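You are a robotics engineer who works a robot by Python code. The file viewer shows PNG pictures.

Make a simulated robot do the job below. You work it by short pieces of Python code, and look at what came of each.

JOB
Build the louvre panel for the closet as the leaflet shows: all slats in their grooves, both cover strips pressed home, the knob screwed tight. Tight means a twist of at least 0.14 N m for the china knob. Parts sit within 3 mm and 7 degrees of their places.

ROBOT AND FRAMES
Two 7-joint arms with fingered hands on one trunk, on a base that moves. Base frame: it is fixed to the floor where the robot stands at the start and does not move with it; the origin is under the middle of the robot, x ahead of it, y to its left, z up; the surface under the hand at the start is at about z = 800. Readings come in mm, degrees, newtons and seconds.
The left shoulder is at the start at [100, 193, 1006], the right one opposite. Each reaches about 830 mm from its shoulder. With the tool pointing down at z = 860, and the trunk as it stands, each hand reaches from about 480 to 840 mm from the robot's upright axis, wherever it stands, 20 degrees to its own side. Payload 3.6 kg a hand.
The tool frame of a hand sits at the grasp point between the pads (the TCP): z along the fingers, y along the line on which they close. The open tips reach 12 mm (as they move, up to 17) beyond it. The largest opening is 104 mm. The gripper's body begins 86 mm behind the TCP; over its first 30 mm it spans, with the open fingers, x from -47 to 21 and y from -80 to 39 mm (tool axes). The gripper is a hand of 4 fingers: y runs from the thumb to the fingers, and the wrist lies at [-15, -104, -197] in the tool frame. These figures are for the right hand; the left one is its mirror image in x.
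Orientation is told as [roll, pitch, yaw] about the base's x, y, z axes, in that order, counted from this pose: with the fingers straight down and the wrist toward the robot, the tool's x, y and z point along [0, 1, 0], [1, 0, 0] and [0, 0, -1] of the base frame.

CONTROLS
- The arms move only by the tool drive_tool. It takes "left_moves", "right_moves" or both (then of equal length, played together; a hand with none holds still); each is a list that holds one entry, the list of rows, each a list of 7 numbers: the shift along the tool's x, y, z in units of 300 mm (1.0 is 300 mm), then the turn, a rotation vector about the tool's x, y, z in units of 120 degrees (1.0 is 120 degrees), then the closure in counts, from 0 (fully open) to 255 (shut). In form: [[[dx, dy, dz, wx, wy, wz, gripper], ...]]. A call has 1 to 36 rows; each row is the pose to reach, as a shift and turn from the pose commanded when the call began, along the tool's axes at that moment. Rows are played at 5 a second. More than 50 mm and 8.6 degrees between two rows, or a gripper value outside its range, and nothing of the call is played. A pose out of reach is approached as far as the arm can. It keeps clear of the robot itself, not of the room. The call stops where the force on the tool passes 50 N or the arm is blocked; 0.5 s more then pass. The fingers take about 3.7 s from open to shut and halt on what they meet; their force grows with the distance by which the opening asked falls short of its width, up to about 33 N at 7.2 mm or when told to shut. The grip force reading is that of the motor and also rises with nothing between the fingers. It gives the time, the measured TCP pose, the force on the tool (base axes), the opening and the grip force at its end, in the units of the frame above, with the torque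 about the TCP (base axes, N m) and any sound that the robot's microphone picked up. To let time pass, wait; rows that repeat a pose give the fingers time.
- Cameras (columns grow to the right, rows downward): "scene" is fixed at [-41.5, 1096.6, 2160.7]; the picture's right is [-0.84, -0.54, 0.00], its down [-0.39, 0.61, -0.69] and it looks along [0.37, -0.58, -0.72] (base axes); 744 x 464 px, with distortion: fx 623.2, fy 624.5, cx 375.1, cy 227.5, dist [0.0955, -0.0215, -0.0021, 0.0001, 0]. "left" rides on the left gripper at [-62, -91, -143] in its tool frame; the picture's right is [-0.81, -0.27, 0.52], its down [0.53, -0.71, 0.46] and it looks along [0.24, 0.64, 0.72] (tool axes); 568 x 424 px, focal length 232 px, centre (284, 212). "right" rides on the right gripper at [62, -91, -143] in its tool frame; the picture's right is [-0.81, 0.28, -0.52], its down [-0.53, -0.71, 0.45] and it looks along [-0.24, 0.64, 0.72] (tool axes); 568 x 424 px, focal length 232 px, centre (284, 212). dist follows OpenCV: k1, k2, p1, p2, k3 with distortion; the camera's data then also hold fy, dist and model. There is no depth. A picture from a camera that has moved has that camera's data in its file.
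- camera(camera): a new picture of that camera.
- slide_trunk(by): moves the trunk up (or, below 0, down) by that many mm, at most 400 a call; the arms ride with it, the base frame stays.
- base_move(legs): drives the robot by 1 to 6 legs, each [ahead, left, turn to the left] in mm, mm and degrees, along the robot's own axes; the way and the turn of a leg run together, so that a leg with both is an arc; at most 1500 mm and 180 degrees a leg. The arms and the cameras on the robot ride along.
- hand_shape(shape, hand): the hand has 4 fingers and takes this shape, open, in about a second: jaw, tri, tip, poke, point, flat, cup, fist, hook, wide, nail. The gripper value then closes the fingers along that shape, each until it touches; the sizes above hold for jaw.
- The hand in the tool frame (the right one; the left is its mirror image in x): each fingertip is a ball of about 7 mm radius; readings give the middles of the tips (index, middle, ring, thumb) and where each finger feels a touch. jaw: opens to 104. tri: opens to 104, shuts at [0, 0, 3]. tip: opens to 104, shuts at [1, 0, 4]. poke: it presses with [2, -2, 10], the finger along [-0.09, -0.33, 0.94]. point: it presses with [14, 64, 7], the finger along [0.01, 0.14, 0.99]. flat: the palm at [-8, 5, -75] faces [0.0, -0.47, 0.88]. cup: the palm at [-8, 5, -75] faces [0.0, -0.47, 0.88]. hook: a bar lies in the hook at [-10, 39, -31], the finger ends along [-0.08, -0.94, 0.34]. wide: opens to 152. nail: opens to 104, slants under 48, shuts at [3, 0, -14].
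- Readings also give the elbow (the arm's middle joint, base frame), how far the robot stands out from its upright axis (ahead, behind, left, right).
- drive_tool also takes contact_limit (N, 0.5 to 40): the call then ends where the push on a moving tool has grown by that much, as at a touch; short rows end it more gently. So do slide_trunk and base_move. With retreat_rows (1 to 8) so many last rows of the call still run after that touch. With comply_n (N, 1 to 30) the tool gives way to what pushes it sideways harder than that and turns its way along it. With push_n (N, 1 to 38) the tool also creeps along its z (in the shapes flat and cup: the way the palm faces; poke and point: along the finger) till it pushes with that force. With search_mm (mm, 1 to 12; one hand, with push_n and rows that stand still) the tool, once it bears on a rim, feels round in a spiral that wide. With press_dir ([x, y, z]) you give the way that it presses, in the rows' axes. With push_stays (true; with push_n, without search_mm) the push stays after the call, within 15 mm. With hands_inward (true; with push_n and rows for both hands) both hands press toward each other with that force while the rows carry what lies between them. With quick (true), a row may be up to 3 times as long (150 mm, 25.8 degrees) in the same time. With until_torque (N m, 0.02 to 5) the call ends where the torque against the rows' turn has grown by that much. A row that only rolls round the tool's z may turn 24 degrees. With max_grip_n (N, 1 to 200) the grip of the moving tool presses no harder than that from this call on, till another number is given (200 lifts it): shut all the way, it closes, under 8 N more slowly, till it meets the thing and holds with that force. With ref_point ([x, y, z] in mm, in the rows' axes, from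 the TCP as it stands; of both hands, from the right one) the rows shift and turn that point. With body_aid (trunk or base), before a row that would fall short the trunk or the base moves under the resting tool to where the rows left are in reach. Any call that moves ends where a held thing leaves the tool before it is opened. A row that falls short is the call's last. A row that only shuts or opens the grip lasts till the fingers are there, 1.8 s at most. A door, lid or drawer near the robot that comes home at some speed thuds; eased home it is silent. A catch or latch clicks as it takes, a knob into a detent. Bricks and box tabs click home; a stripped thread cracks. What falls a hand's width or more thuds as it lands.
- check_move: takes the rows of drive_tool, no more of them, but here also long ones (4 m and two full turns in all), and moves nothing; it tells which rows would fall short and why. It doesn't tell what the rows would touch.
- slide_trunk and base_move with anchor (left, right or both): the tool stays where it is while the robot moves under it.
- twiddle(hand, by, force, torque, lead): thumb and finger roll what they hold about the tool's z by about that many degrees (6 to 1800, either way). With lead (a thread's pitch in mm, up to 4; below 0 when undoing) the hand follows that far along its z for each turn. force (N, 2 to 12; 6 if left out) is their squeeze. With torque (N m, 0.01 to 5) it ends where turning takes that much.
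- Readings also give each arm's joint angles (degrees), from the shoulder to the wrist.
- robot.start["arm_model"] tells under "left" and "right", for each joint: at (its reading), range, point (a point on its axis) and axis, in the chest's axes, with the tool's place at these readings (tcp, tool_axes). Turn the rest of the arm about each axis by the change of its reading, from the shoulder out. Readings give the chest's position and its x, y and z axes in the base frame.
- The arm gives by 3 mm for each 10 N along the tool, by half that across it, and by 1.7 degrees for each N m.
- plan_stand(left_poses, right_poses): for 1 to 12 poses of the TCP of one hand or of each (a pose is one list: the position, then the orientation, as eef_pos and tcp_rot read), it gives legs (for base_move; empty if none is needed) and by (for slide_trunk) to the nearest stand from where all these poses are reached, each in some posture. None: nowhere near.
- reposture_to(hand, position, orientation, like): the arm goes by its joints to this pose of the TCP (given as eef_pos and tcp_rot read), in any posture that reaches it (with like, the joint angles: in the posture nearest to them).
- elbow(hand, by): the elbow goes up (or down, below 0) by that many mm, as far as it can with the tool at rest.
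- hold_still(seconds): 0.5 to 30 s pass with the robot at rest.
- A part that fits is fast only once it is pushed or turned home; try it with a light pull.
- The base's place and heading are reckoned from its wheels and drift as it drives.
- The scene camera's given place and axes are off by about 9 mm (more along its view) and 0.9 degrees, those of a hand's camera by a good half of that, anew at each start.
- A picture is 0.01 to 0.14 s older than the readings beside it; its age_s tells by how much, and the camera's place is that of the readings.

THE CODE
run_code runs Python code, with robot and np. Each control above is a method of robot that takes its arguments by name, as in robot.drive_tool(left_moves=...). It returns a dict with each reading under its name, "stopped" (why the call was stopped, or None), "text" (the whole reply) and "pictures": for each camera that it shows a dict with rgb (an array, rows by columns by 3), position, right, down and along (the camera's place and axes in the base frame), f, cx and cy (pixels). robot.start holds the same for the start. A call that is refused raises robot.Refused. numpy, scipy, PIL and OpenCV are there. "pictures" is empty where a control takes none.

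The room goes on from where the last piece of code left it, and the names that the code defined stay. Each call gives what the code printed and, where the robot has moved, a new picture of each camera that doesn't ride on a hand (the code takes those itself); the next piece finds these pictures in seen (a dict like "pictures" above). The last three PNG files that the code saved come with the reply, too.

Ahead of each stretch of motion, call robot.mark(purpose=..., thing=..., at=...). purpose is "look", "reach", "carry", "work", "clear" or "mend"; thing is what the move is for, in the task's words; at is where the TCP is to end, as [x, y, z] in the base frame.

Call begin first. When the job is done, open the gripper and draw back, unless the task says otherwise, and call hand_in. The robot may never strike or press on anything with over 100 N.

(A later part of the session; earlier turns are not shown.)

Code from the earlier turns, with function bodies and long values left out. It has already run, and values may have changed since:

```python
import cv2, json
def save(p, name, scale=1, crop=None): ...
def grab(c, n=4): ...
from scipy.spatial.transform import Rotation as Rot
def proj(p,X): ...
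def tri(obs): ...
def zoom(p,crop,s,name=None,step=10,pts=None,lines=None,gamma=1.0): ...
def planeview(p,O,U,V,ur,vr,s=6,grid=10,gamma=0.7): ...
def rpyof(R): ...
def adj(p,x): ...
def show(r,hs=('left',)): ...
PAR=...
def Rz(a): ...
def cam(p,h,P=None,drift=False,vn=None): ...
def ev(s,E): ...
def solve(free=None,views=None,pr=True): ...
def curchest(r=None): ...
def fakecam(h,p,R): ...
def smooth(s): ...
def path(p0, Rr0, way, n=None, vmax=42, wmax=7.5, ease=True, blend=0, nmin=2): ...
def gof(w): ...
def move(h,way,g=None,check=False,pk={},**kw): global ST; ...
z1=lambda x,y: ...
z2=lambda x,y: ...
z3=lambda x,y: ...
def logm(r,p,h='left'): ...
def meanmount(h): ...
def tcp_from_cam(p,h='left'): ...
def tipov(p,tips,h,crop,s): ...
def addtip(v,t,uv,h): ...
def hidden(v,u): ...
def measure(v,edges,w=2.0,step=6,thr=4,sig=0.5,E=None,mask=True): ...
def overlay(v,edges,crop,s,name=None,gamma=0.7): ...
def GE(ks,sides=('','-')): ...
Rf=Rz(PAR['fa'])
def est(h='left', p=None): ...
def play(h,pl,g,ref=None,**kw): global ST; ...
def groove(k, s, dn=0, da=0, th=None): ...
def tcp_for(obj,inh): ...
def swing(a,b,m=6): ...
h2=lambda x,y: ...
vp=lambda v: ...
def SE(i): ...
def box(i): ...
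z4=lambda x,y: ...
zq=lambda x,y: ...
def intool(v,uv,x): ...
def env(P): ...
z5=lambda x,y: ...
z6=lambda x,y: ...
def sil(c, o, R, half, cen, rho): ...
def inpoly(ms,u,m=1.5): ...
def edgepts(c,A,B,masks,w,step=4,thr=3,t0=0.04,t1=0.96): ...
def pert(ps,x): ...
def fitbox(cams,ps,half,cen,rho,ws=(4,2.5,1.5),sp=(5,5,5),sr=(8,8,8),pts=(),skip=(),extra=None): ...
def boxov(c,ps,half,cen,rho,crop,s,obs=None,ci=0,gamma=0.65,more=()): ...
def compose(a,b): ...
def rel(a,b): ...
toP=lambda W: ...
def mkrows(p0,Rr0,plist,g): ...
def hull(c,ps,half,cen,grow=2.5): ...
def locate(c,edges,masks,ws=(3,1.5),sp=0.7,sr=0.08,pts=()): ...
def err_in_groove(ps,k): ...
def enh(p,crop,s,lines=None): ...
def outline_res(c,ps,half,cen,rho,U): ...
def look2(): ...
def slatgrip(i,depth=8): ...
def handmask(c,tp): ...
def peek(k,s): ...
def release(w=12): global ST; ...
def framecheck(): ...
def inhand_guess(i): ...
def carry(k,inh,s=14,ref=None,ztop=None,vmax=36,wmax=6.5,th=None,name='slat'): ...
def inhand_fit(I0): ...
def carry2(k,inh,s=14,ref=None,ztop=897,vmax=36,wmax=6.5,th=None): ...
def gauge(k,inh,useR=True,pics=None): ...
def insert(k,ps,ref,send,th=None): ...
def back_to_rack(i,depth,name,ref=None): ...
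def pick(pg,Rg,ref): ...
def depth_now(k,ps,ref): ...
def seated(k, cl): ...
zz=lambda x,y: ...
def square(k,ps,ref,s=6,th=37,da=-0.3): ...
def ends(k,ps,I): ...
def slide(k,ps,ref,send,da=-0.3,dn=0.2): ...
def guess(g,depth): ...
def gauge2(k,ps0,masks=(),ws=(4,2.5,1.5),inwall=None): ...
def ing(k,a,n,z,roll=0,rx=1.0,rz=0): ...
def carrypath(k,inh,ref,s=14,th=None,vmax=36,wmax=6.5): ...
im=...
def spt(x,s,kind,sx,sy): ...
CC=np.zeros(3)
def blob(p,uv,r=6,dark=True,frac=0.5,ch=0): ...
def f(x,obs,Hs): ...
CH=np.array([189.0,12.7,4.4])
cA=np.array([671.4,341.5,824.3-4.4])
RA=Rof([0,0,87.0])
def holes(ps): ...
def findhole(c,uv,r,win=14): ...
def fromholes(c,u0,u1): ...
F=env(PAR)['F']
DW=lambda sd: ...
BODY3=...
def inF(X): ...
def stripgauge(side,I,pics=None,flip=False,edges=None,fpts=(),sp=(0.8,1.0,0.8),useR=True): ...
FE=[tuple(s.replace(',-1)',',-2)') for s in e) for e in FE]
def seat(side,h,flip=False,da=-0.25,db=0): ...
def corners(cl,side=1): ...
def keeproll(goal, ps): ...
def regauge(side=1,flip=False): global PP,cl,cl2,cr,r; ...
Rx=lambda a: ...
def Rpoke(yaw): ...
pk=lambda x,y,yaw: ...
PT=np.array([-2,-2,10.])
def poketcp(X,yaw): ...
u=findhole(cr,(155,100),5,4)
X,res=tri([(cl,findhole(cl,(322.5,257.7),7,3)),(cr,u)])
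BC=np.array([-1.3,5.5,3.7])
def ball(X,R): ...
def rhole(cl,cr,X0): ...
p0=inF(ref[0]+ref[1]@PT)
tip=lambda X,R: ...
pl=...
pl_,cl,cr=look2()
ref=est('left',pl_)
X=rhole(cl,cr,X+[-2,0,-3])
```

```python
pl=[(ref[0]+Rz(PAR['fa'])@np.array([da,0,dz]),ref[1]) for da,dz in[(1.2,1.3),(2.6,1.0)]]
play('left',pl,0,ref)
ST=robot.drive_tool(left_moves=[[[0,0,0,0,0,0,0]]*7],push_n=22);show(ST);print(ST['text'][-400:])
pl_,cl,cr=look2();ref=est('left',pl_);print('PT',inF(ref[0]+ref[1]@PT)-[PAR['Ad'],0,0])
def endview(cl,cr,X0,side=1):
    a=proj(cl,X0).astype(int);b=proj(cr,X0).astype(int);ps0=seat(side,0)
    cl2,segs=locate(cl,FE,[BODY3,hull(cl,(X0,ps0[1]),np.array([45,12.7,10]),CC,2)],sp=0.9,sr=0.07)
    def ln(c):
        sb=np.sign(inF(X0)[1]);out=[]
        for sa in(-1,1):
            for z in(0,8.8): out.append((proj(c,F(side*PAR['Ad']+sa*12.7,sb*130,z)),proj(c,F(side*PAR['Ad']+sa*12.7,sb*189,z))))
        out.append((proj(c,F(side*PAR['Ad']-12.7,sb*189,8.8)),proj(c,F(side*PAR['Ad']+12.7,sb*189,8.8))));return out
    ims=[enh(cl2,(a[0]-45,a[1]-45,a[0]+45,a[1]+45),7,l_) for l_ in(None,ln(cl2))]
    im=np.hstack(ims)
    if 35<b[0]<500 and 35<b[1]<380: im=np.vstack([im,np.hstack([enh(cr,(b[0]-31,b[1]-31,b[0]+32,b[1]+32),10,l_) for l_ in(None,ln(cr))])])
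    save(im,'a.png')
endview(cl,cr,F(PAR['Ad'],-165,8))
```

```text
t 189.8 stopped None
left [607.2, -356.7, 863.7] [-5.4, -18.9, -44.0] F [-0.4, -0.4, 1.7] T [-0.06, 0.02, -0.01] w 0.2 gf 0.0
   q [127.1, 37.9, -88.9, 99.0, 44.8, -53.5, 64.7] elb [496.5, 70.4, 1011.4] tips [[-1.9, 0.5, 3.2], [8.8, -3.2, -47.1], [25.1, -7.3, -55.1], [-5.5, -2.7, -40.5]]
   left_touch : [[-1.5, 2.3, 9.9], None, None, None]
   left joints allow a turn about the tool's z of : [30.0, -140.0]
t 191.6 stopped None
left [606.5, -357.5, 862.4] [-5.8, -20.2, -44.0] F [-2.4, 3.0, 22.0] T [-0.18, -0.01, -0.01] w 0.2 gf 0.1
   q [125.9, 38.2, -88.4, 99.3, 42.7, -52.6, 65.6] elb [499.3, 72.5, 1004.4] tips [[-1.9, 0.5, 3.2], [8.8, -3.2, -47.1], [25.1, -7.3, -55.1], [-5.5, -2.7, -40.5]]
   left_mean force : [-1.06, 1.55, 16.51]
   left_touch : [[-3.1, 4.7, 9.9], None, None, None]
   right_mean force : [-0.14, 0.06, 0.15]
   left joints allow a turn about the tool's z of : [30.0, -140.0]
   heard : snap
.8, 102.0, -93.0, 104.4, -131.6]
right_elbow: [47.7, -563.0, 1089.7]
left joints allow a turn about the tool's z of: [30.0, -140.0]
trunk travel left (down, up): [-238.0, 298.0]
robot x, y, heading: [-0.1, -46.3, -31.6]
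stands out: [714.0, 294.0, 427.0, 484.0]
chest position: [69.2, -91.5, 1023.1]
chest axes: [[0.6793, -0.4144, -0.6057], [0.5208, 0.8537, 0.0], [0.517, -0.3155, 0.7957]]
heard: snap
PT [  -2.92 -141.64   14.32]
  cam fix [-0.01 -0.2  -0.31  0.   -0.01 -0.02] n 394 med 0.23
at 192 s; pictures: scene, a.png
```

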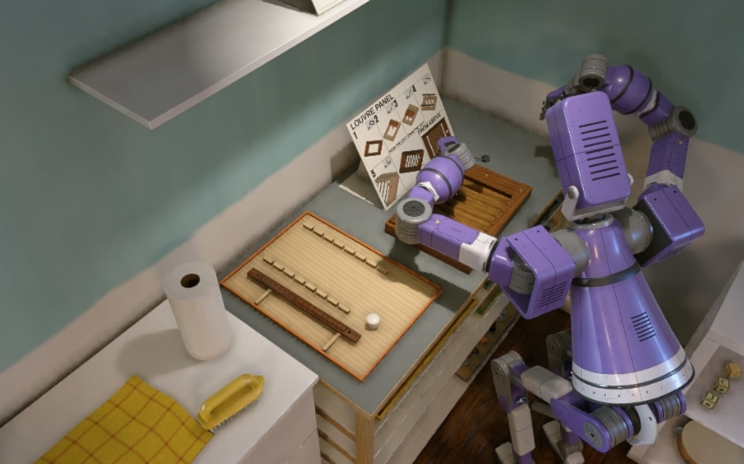

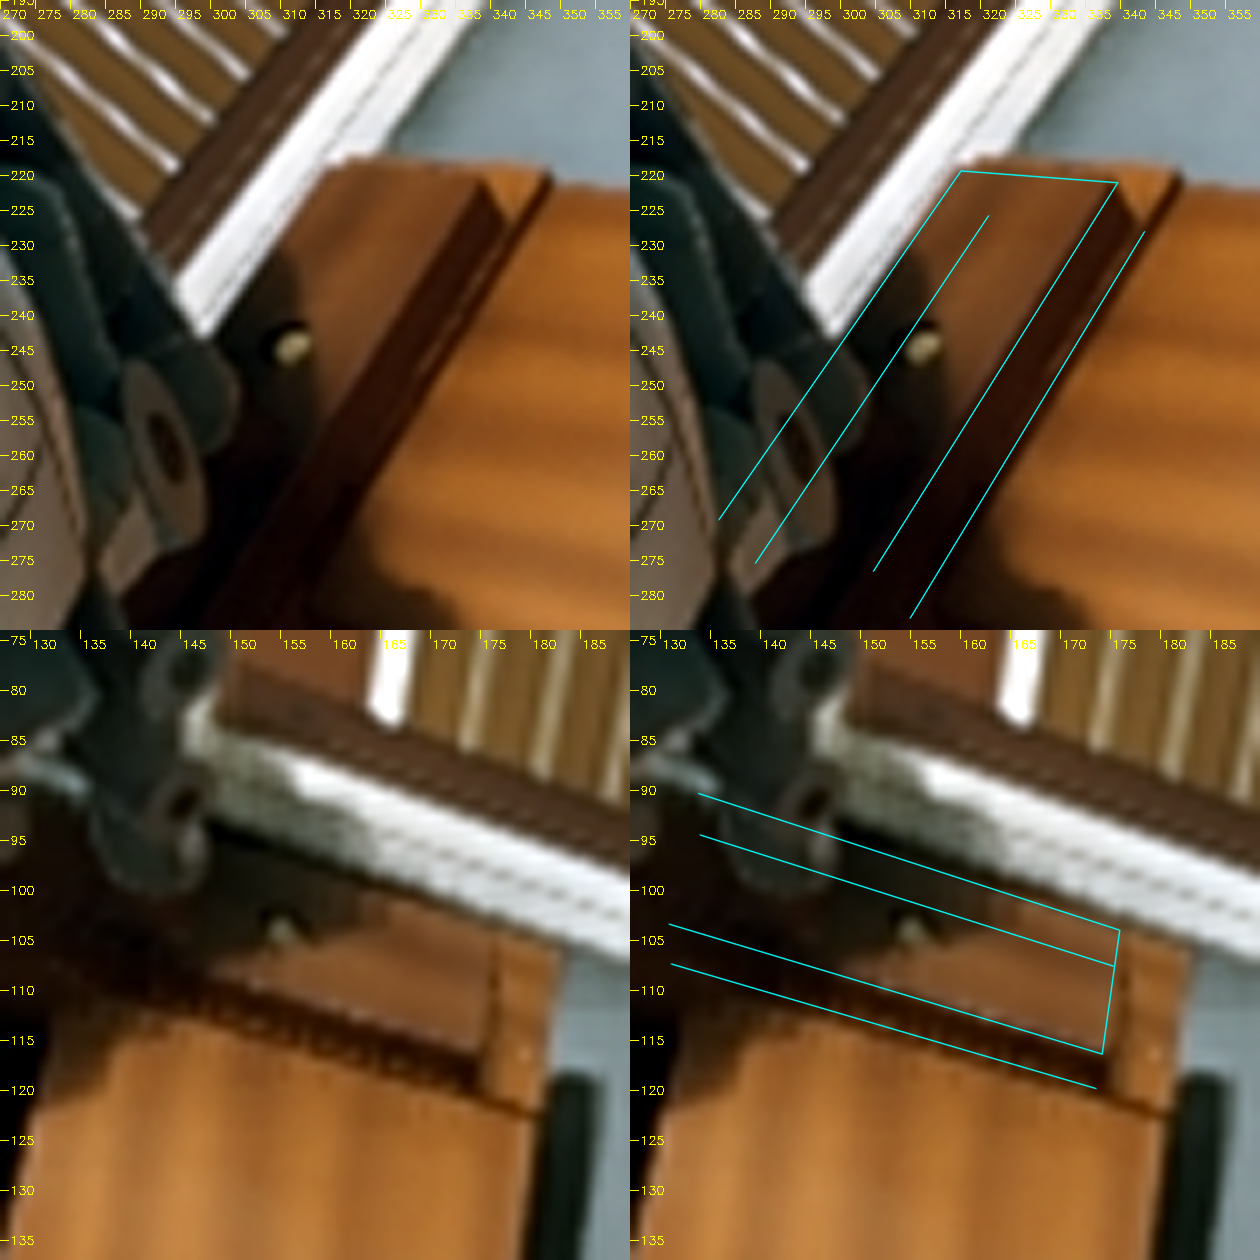

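```python
PT=np.array([-2,3,10.])
ref=(ref[0]+[0.3,0,-5.5],Rpoke(-45))
hov=poketcp(F(PAR['Ad'],141,15+10),-10)
robot.mark(purpose='reach',thing='first cover strip, over the left dowel',at=(hov[0]-[0,0,10]).tolist())
pl=path(*ref,swing((ref[0]+[0,0,30],ref[1]),(hov[0]+[0,-4,12],hov[1]))+[hov],blend=10,vmax=40,wmax=7.5)
play('left',pl,0,ref)
pl_,cl,cr=look2();ref=est('left',pl_);print('PT',inF(ref[0]+ref[1]@PT)-[PAR['Ad'],0,0])
endview(cl,cr,F(PAR['Ad'],165,8))
zoom(cl,(100,60,568,424),3,'b.png',20,gamma=0.65)
```

```text
t 194.0 stopped None
left [613.8, -75.6, 862.5] [-5.4, -19.3, -9.4] F [0.4, -0.4, 2.1] T [-0.02, -0.03, 0.02] w 0.2 gf 0.1
   q [125.3, 78.6, -87.0, 135.1, 35.2, -76.6, 85.9] elb [417.6, 272.6, 1008.5] tips [[-1.9, 0.5, 3.2], [8.8, -3.2, -47.1], [25.1, -7.3, -55.1], [-5.5, -2.7, -40.5]]
   left_touch : [[-2.3, 2.4, 9.7], None, None, None]
   left joints allow a turn about the tool's z of : [240.0, -90.0]
PT [  1.19 139.03  16.38]
  cam fix [-1.56  0.05 -1.94  0.04  0.06 -0.03] n 63 med 0.09
at 194 s; pictures: scene, a.png, b.png
```

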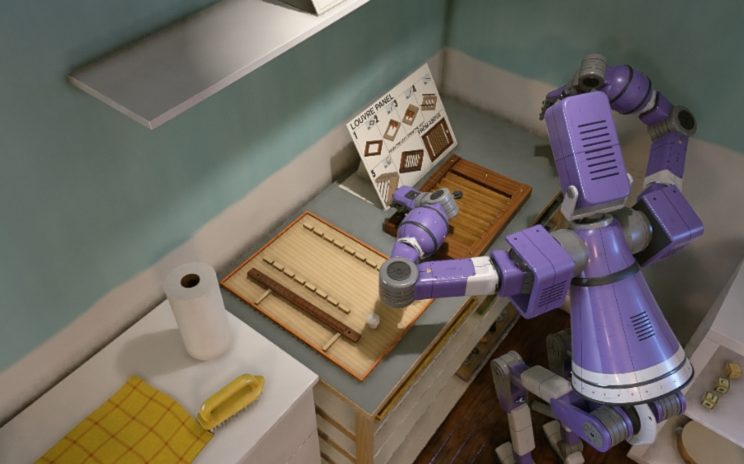

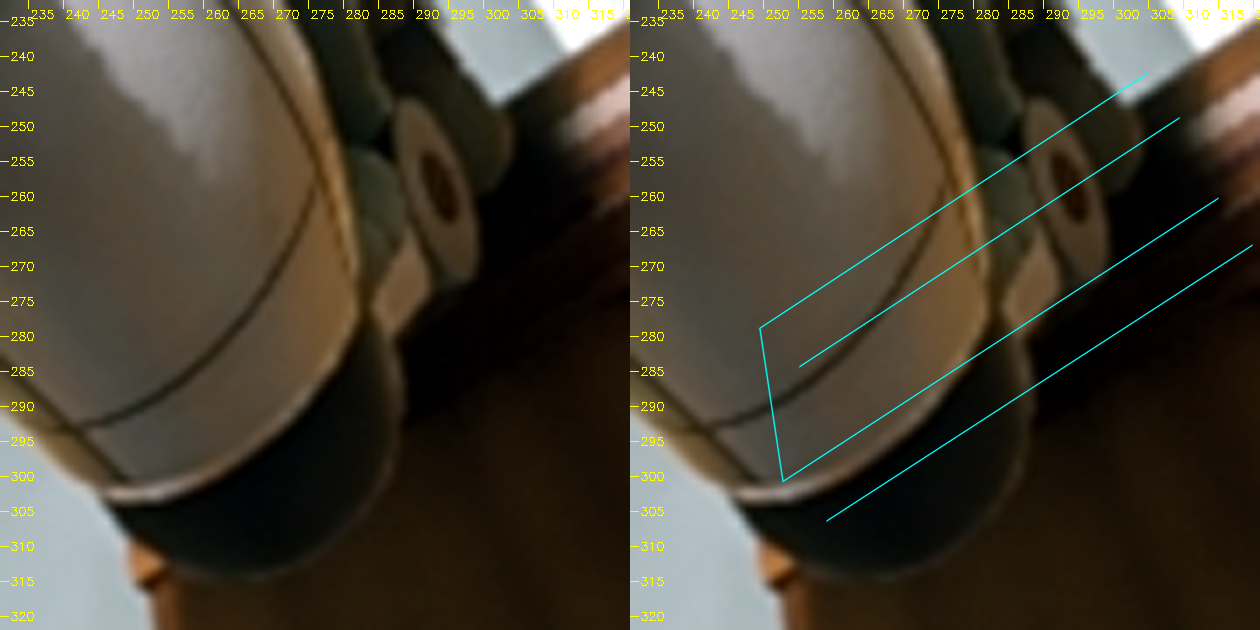

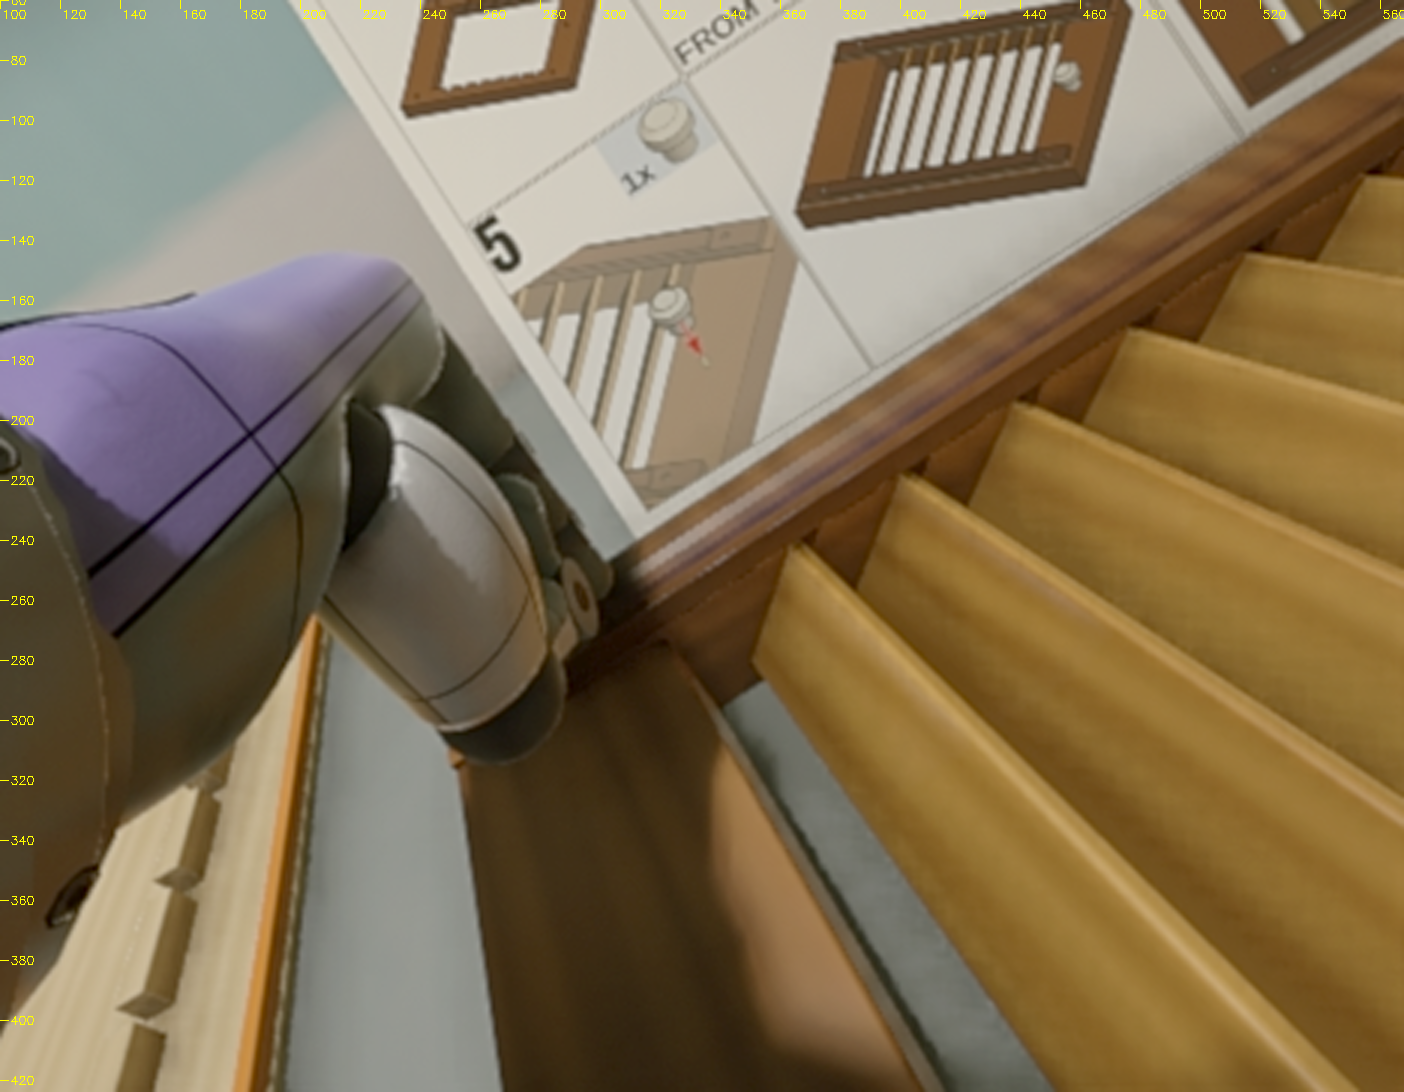

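```python
ref0=ref
robot.mark(purpose='work',thing='first cover strip, left dowel',at=(ref[0]+[0,0,-2]).tolist())
ST=robot.drive_tool(left_moves=[[[0,0,0,0,0,0,0]]*7],push_n=22);show(ST)
pl_,cl,cr=look2();ref=est('left',pl_);print('PT',inF(ref[0]+ref[1]@PT)-[PAR['Ad'],0,0])
save(enh(cl,(280,150,480,310),6),'b.png')
```

```text
t 195.9 stopped None
left [613.7, -75.3, 862.1] [-5.8, -20.4, -9.2] F [-1.8, 0.6, 22.1] T [-0.08, -0.12, 0.01] w 0.2 gf 0.0
   q [124.3, 78.9, -87.0, 135.4, 33.2, -76.2, 86.9] elb [417.4, 275.2, 1007.1] tips [[-2.1, 1.3, 2.9], [8.8, -3.2, -47.1], [25.1, -7.3, -55.1], [-5.5, -2.7, -40.5]]
   left_mean force : [-1.87, 1.03, 18.57]
   left_touch : [[-0.7, 3.9, 10.2], None, None, None]
   right_mean force : [-0.21, 0.01, -0.16]
   left joints allow a turn about the tool's z of : [240.0, -90.0]
PT [  0.74 139.5   15.87]
at 196 s; pictures: scene, b.png
```

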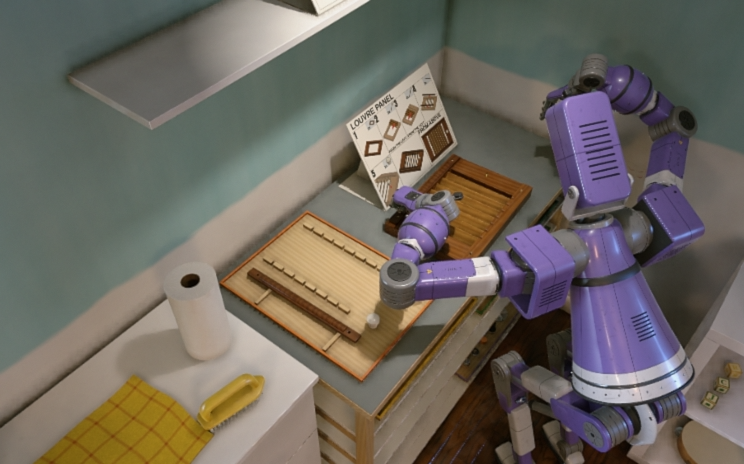

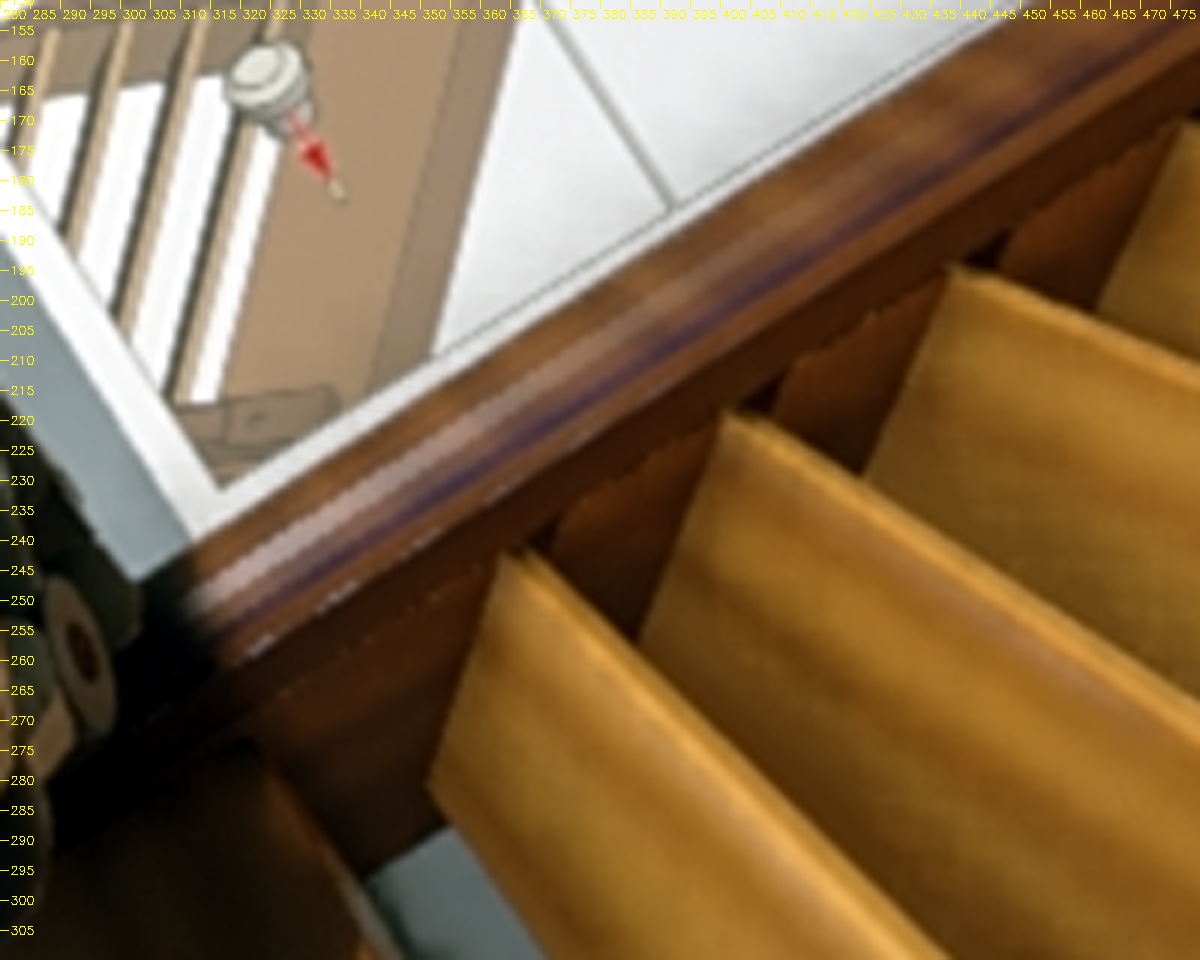

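```python
pl_=grab('left',16);cl=cam(pl_,'L');P32=pl_
cl2,segs=locate(cl,[FE[7],FE[9]],[BODY3],sp=0.9,sr=0.07)
Rf=Rz(PAR['fa'])
im=planeview(cl2,F(110.1,0,0),Rf@[0,-1,0],[0,0,1],(-140,20),(-20,30),s=9,grid=0,gamma=0.5)
im2=planeview(cl2,F(110.1,0,0),Rf@[0,-1,0],[0,0,1],(-140,20),(-20,30),s=9,grid=10,gamma=0.5)
save(np.vstack([im,im2]),'a.png')
for b in(105,70,36,2,-30):
    zs=np.arange(-6,18,0.5);X=np.array([[F(110.1,bb,z) for bb in np.arange(b-8,b+8,1.)] for z in zs]);uv=proj(cl2,X)-.5
    pr=cv2.remap(cl['rgb'].astype(np.float32),uv[...,0].astype(np.float32),uv[...,1].astype(np.float32),cv2.INTER_CUBIC).mean(1)[:,0]
    print(b,' '.join('%g:%d'%(z,v) for z,v in zip(zs,pr)))
```

```text
Traceback (most recent call last):
  File "code121", line 3, in <module>
    cl2,segs=locate(cl,[FE[7],FE[9]],[BODY3],sp=0.9,sr=0.07)
             ~~~~~~^^^^^^^^^^^^^^^^^^^^^^^^^^^^^^^^^^^^^^^^^
  File "code41", line 19, in locate
    o=least_squares(f,x);x=o.x
  File "code41", line 16, in f
    e=((proj(adj(c,x),X)-U)*N).sum(1)/0.4
        ~~~~^^^^^^^^^^^^
  File "code3", line 18, in proj
    return uv.reshape(sh+(2,))
           ~~~~~~~~~~^^^^^^^^^
ValueError: cannot reshape array of size 0 into shape (2,)
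at 196 s; pictures: none, as the robot has not moved
```

```python
print(FE)
E=env(PAR);segs=[(ev(e[0],E),ev(e[1],E)) for e in FE]
def seglines(c,segs,n=12):
    out=[]
    for A,B in segs:
        P=[proj(c,A+(B-A)*t) for t in np.linspace(0,1,n)];out+=[(a,b) for a,b in zip(P[:-1],P[1:]) if max(abs(a).max(),abs(b).max())<2000]
    return out
segs+= [(F(110.1,-199,0),F(110.1,199,0)),(F(110.7,-189,8.8),F(110.7,189,8.8))]
save(zoom(cl,(200,30,568,424),3.5,None,20,gamma=0.55,lines=seglines(cl,segs)),'a.png')
```

```text
[('F(Ao,-Bo)', 'F(Ao,Bo)'), ('F(-Ao,-Bo)', 'F(-Ao,Bo)'), ('F(Ai,-Bo)', 'F(Ao,-Bo)'), ('F(-Ai,-Bo)', 'F(-Ao,-Bo)'), ('F(Ai,Bo)', 'F(Ao,Bo)'), ('F(-Ai,Bo)', 'F(-Ao,Bo)'), ('F(Ai,-Bo,-2)', 'F(-Ai,-Bo,-2)'), ('F(Ai,Bo,-2)', 'F(-Ai,Bo,-2)'), ('F(Ai,-Bi,-2)', 'F(-Ai,-Bi,-2)'), ('F(Ai,Bi,-2)', 'F(-Ai,Bi,-2)')]
at 196 s; pictures: a.png
```

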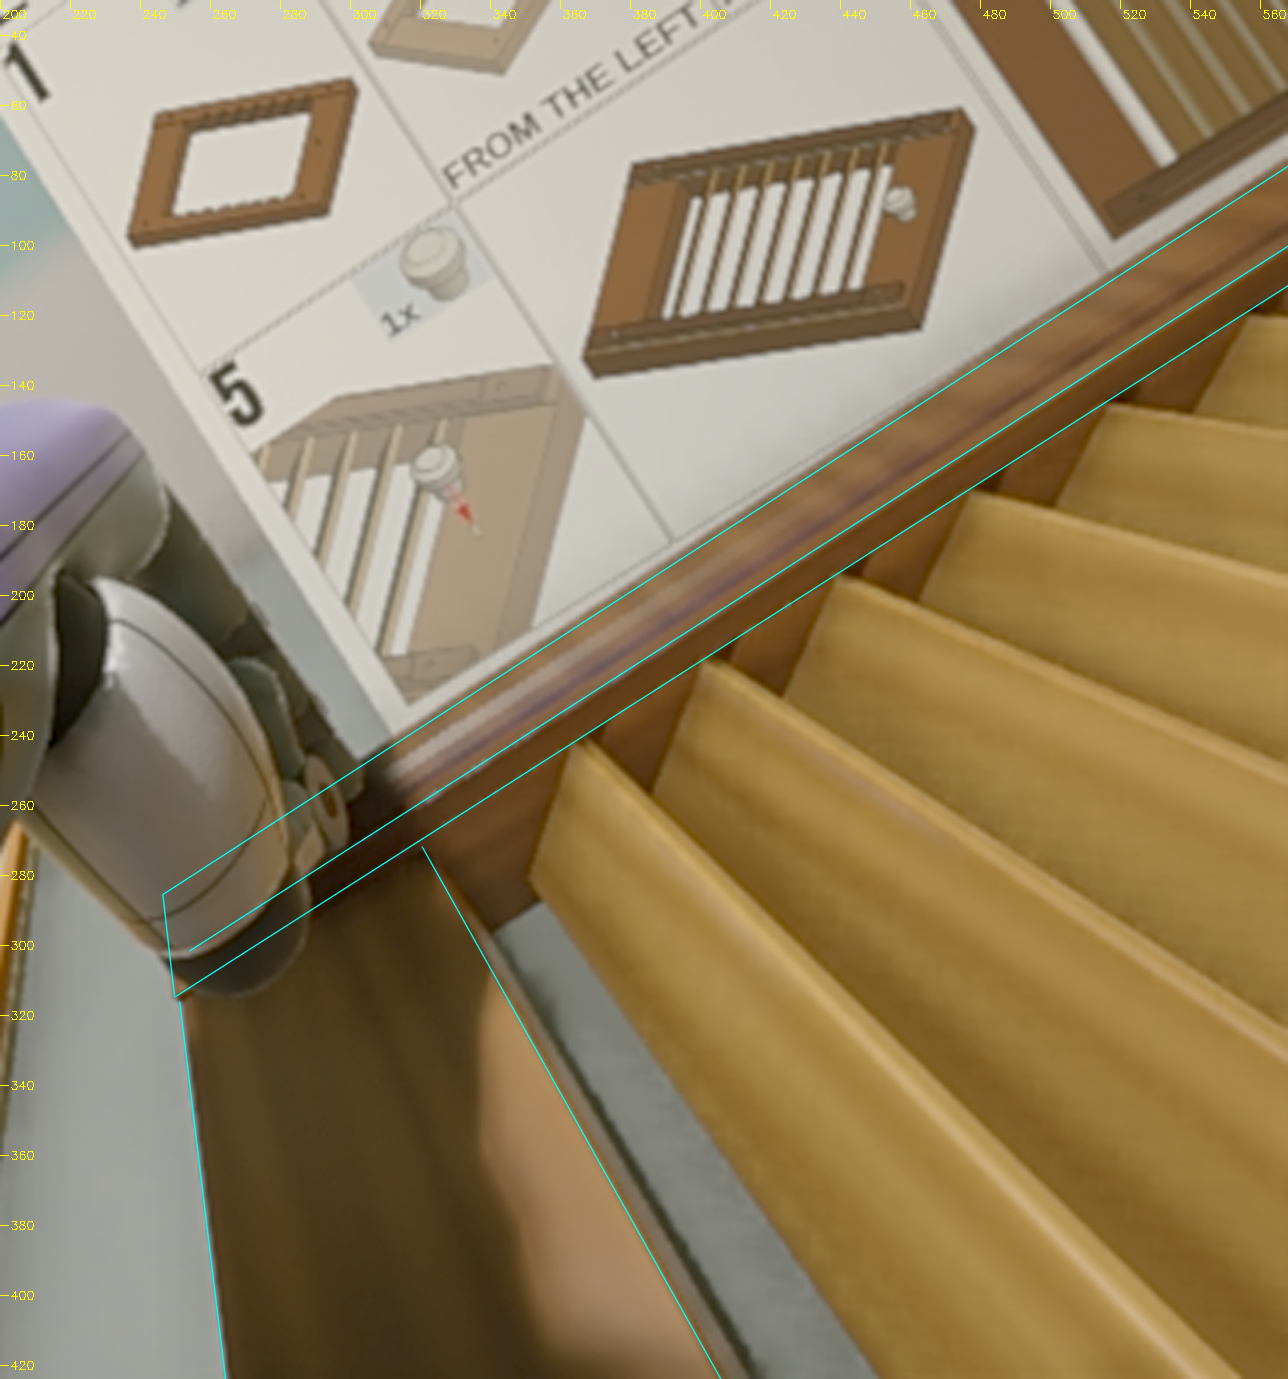

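```python
im=planeview(cl,F(110.1,0,0),Rz(PAR['fa'])@[0,-1,0],[0,0,1],(-135,55),(-15,25),s=8,grid=0,gamma=0.5)
save(im,'a.png')
for b in(110,74,40,6,-28):
    zs=np.arange(-3,13,0.5);X=np.array([[F(110.1,bb,z) for bb in np.arange(b-7,b+7,.5)] for z in zs]);uv=proj(cl,X)-.5
    pr=cv2.remap(cl['rgb'].astype(np.float32),uv[...,0].astype(np.float32),uv[...,1].astype(np.float32),cv2.INTER_CUBIC).mean(1)[:,0]
    print(b,' '.join('%g:%d'%(z,v) for z,v in zip(zs,pr)))
print(inF(cl['position']))
```

```text
110 -3:46 -2.5:47 -2:47 -1.5:48 -1:48 -0.5:47 0:46 0.5:44 1:42 1.5:42 2:41 2.5:41 3:40 3.5:40 4:40 4.5:39 5:39 5.5:38 6:37 6.5:36 7:37 7.5:42 8:53 8.5:66 9:76 9.5:78 10:77 10.5:76 11:77 11.5:77 12:75 12.5:70
74 -3:59 -2.5:60 -2:60 -1.5:60 -1:59 -0.5:57 0:53 0.5:49 1:47 1.5:46 2:46 2.5:45 3:45 3.5:45 4:44 4.5:44 5:44 5.5:43 6:42 6.5:41 7:41 7.5:44 8:53 8.5:65 9:74 9.5:79 10:80 10.5:81 11:82 11.5:82 12:79 12.5:72
40 -3:62 -2.5:63 -2:63 -1.5:63 -1:62 -0.5:60 0:56 0.5:52 1:50 1.5:49 2:49 2.5:49 3:49 3.5:49 4:49 4.5:48 5:48 5.5:48 6:47 6.5:46 7:46 7.5:49 8:56 8.5:66 9:74 9.5:78 10:80 10.5:81 11:81 11.5:80 12:77 12.5:71
6 -3:65 -2.5:65 -2:66 -1.5:65 -1:62 -0.5:58 0:53 0.5:49 1:47 1.5:47 2:47 2.5:48 3:49 3.5:50 4:50 4.5:50 5:50 5.5:50 6:50 6.5:49 7:49 7.5:51 8:57 8.5:65 9:73 9.5:77 10:79 10.5:80 11:80 11.5:79 12:75 12.5:68
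-28 -3:53 -2.5:55 -2:56 -1.5:57 -1:55 -0.5:52 0:47 0.5:44 1:43 1.5:43 2:44 2.5:45 3:46 3.5:48 4:49 4.5:50 5:51 5.5:52 6:52 6.5:52 7:52 7.5:54 8:60 8.5:69 9:77 9.5:83 10:85 10.5:85 11:84 11.5:82 12:77 12.5:69
[-26.72 121.15 134.64]
at 196 s; pictures: a.png
```

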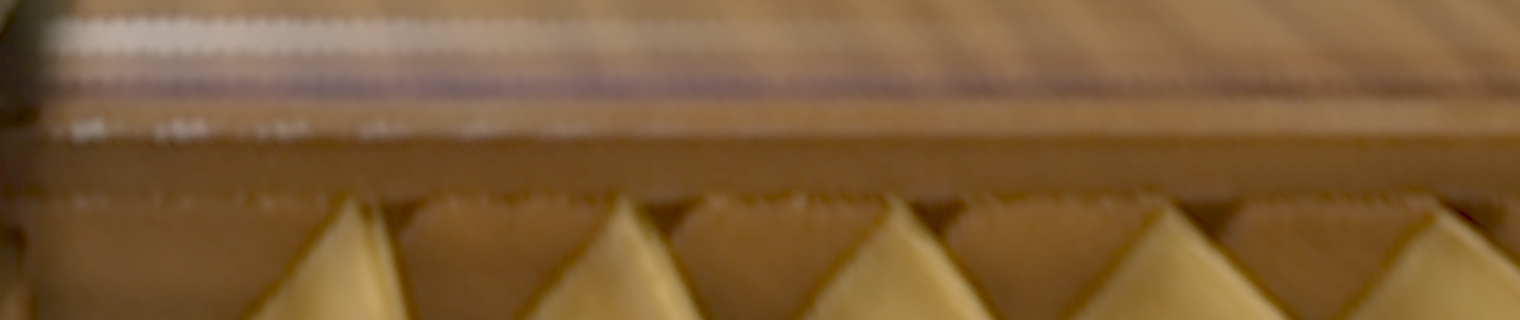

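```python
refc=(ref0[0]+[0,0,-13],ref0[1])
robot.mark(purpose='clear',thing='first cover strip',at=(ref0[0]+[0,10,30]).tolist())
play('left',[(refc[0]+d,refc[1]) for d in([0,0,14],[0,3,32],[0,10,43])],0,refc)
ST=robot.hand_shape(shape='jaw',hand='left');show(ST)
ref=est('left');gA=cA+RA@np.array([-2,0,-3.4]);pre=(gA+[0,0,24],RA)
pl=path(*ref,swing(ref,(pre[0]+[-2,-14,24],RA),m=10)[1:]+[pre],blend=12,vmax=40,wmax=7.5)
gs=list(np.interp(np.arange(len(pl)),[0,len(pl)-3],[0,gof(37)]))
robot.mark(purpose='reach',thing='second cover strip',at=gA.tolist())
play('left',pl,gs,ref);print(len(pl))
P33=grab('left',8);c=cam(P33,'L');tp=tcp_from_cam(P33);print(tp[0]-pre[0])
h0=holes((cA,RA));u0=findhole(c,proj(c,h0[0]),10,8);u1=findhole(c,proj(c,h0[1]),5,4);sA=fromholes(c,u0,u1);print(u0,u1,sA[0],rpyof(sA[1]))
save(boxov(c,sA,CH,CC,0.3,(100,60,568,424),3),'a.png')
S33=grab('scene',10);R33=grab('right',10)
zoom(S33,(370,140,540,280),7,'b.png',20,gamma=0.7)
```

```text
t 197.0 stopped None
left [613.1, -64.7, 893.2] [-5.5, -19.2, -9.5] F [0.4, -0.5, 0.0] T [-0.02, -0.01, 0.0] w 0.2 gf 0.1
   q [127.7, 80.4, -82.7, 135.2, 41.4, -78.1, 81.4] elb [411.2, 278.0, 1015.9] tips [[-3.7, -0.3, 3.3], [8.8, -3.2, -47.1], [25.1, -7.3, -55.1], [-5.5, -2.7, -40.5]]
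   left joints allow a turn about the tool's z of : [240.0, -90.0]
t 197.9 stopped None
left [612.8, -64.5, 893.3] [-5.5, -19.2, -9.5] F [0.3, 0.0, -0.5] T [0.03, 0.0, 0.01] w 95.8 gf 0.0
   q [127.7, 80.4, -82.7, 135.3, 41.4, -78.1, 81.4] elb [411.2, 278.0, 1015.9] tips [[-4.5, 53.2, 4.7], [11.1, 56.9, 4.7], [26.5, 53.0, 1.9], [-1.5, -56.6, 2.8]]
t 202.2 stopped None
left [673.1, 342.9, 847.5] [0.0, 0.0, 87.2] F [0.0, -0.2, 1.0] T [0.01, 0.0, -0.04] w 37.3 gf 0.0
   q [118.0, 89.5, -74.0, 78.6, 52.1, -105.7, 100.3] elb [373.4, 313.2, 1016.2] tips [[-5.9, 24.8, 4.0], [11.2, 25.1, 3.6], [26.8, 25.6, -1.0], [0.4, -26.3, 2.9]]
   left joints allow a turn about the tool's z of : [150.0, -50.0]
17
[-0.05  0.89  0.05]
[496.75 150.25] [171.66 339.97] [671.59 341.19 820.29] [ 0.  0. 87.]
at 202 s; pictures: scene, a.png, b.png
```

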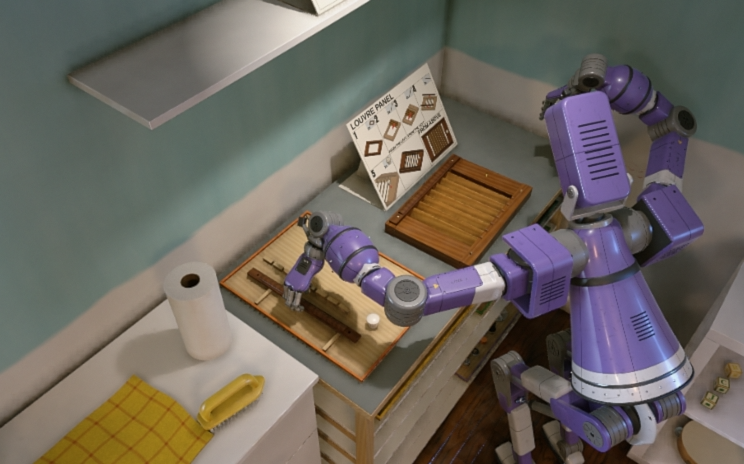

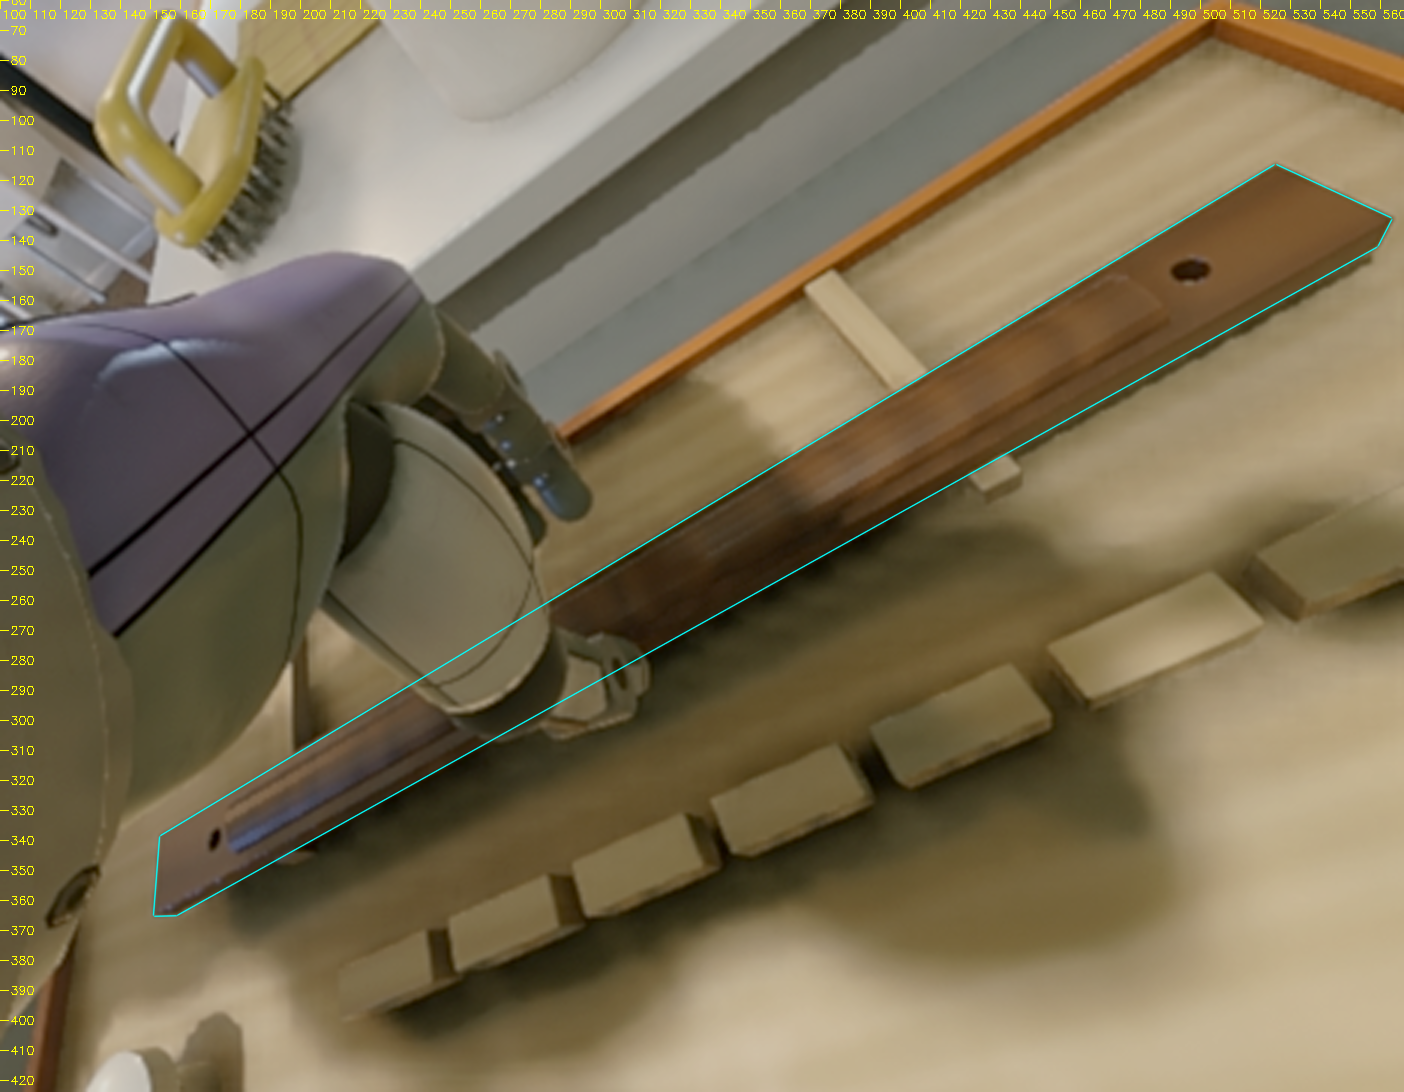

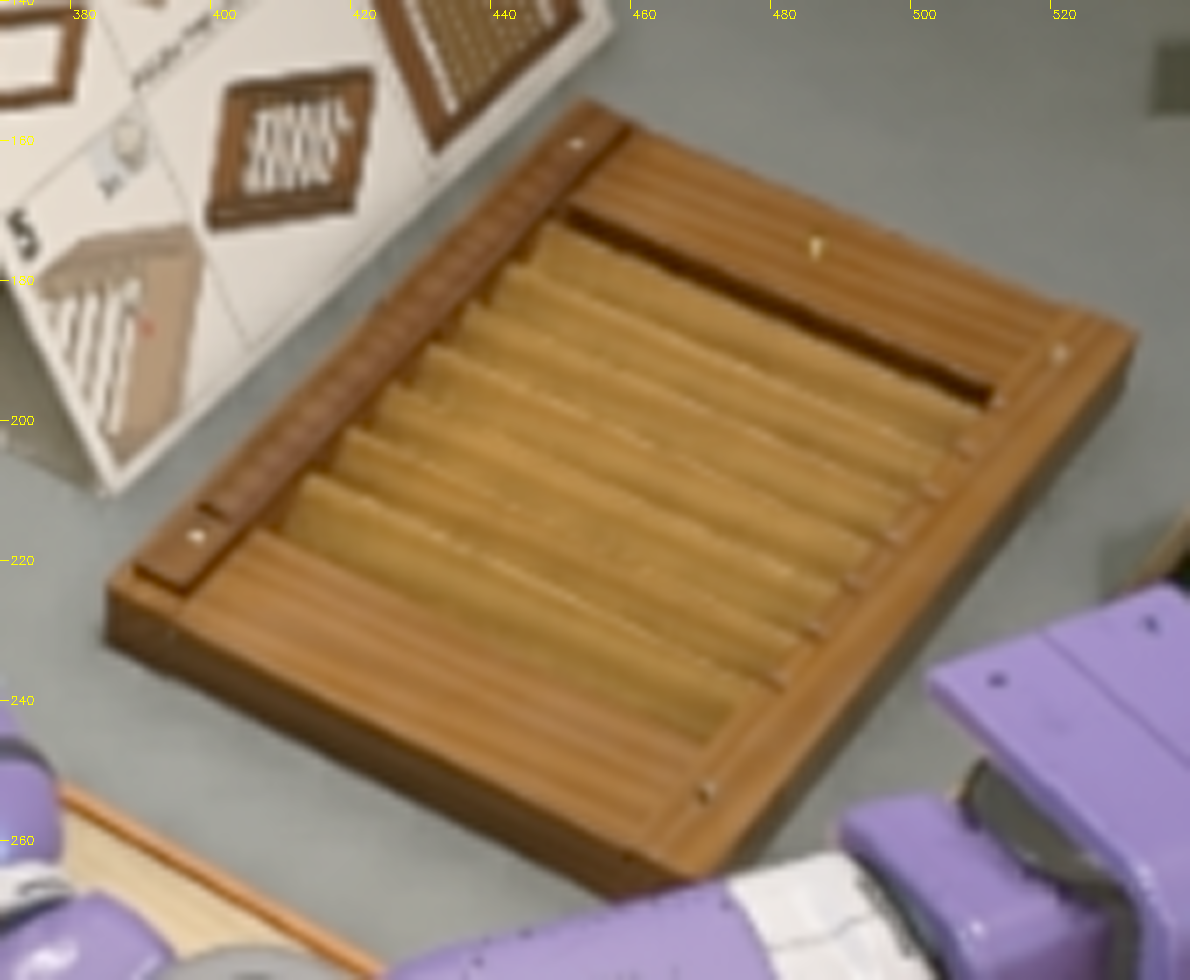

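```python
cA=np.array([671.6,341.2,820.0]);gA=cA+RA@np.array([-2,0.4,-3.4]);h=tp[0][2]-gA[2]
pl=[(gA+[0,0,z*h],RA) for z in(0.7,0.35,0.1,0,0,0)]
play('left',pl,[gof(35),gof(33),gof(32),gof(30),255,255],tp,max_grip_n=11)
P34=grab('left',8);c=cam(P34,'L');tp=tcp_from_cam(P34);print(tp[0]-gA)
u0=findhole(c,(495,120),11,12);u1=findhole(c,(150,345),5,5);sA=fromholes(c,u0,u1);IA=rel(tp,sA);print(u0,u1,sA[0],IA[0],Rot.from_matrix(IA[1]).as_rotvec(degrees=True))
save(boxov(c,sA,CH,CC,0.3,(100,60,568,424),3),'a.png')
```

```text
t 204.5 stopped None
left [672.6, 341.9, 823.8] [0.0, -0.1, 87.2] F [-0.4, 0.3, -0.3] T [0.01, 0.01, 0.03] w 23.8 gf 11.1
   q [115.3, 89.7, -75.7, 79.0, 53.7, -102.3, 103.2] elb [370.6, 310.6, 1009.2] tips [[-6.7, 18.0, 3.7], [11.0, 17.0, 4.6], [27.7, 14.6, 0.3], [-0.2, -18.8, 1.5]]
   left_mean force : [0.13, 0.16, -0.03]
   left_touch : [[-6.0, 13.1, 3.0], [11.0, 10.8, 3.9], [26.5, 8.9, 0.4], [-0.5, -13.5, 1.1]]
   right_mean force : [0.3, -0.23, -0.21]
   left joints allow a turn about the tool's z of : [150.0, -50.0]
[ 0.05 -1.01  1.29]
[498.95 128.27] [154.94 343.32] [672.53 338.47 816.24] [ 1.04 -2.06  8.45] [-0.05  0.03 -1.07]
at 205 s; pictures: scene, a.png
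```

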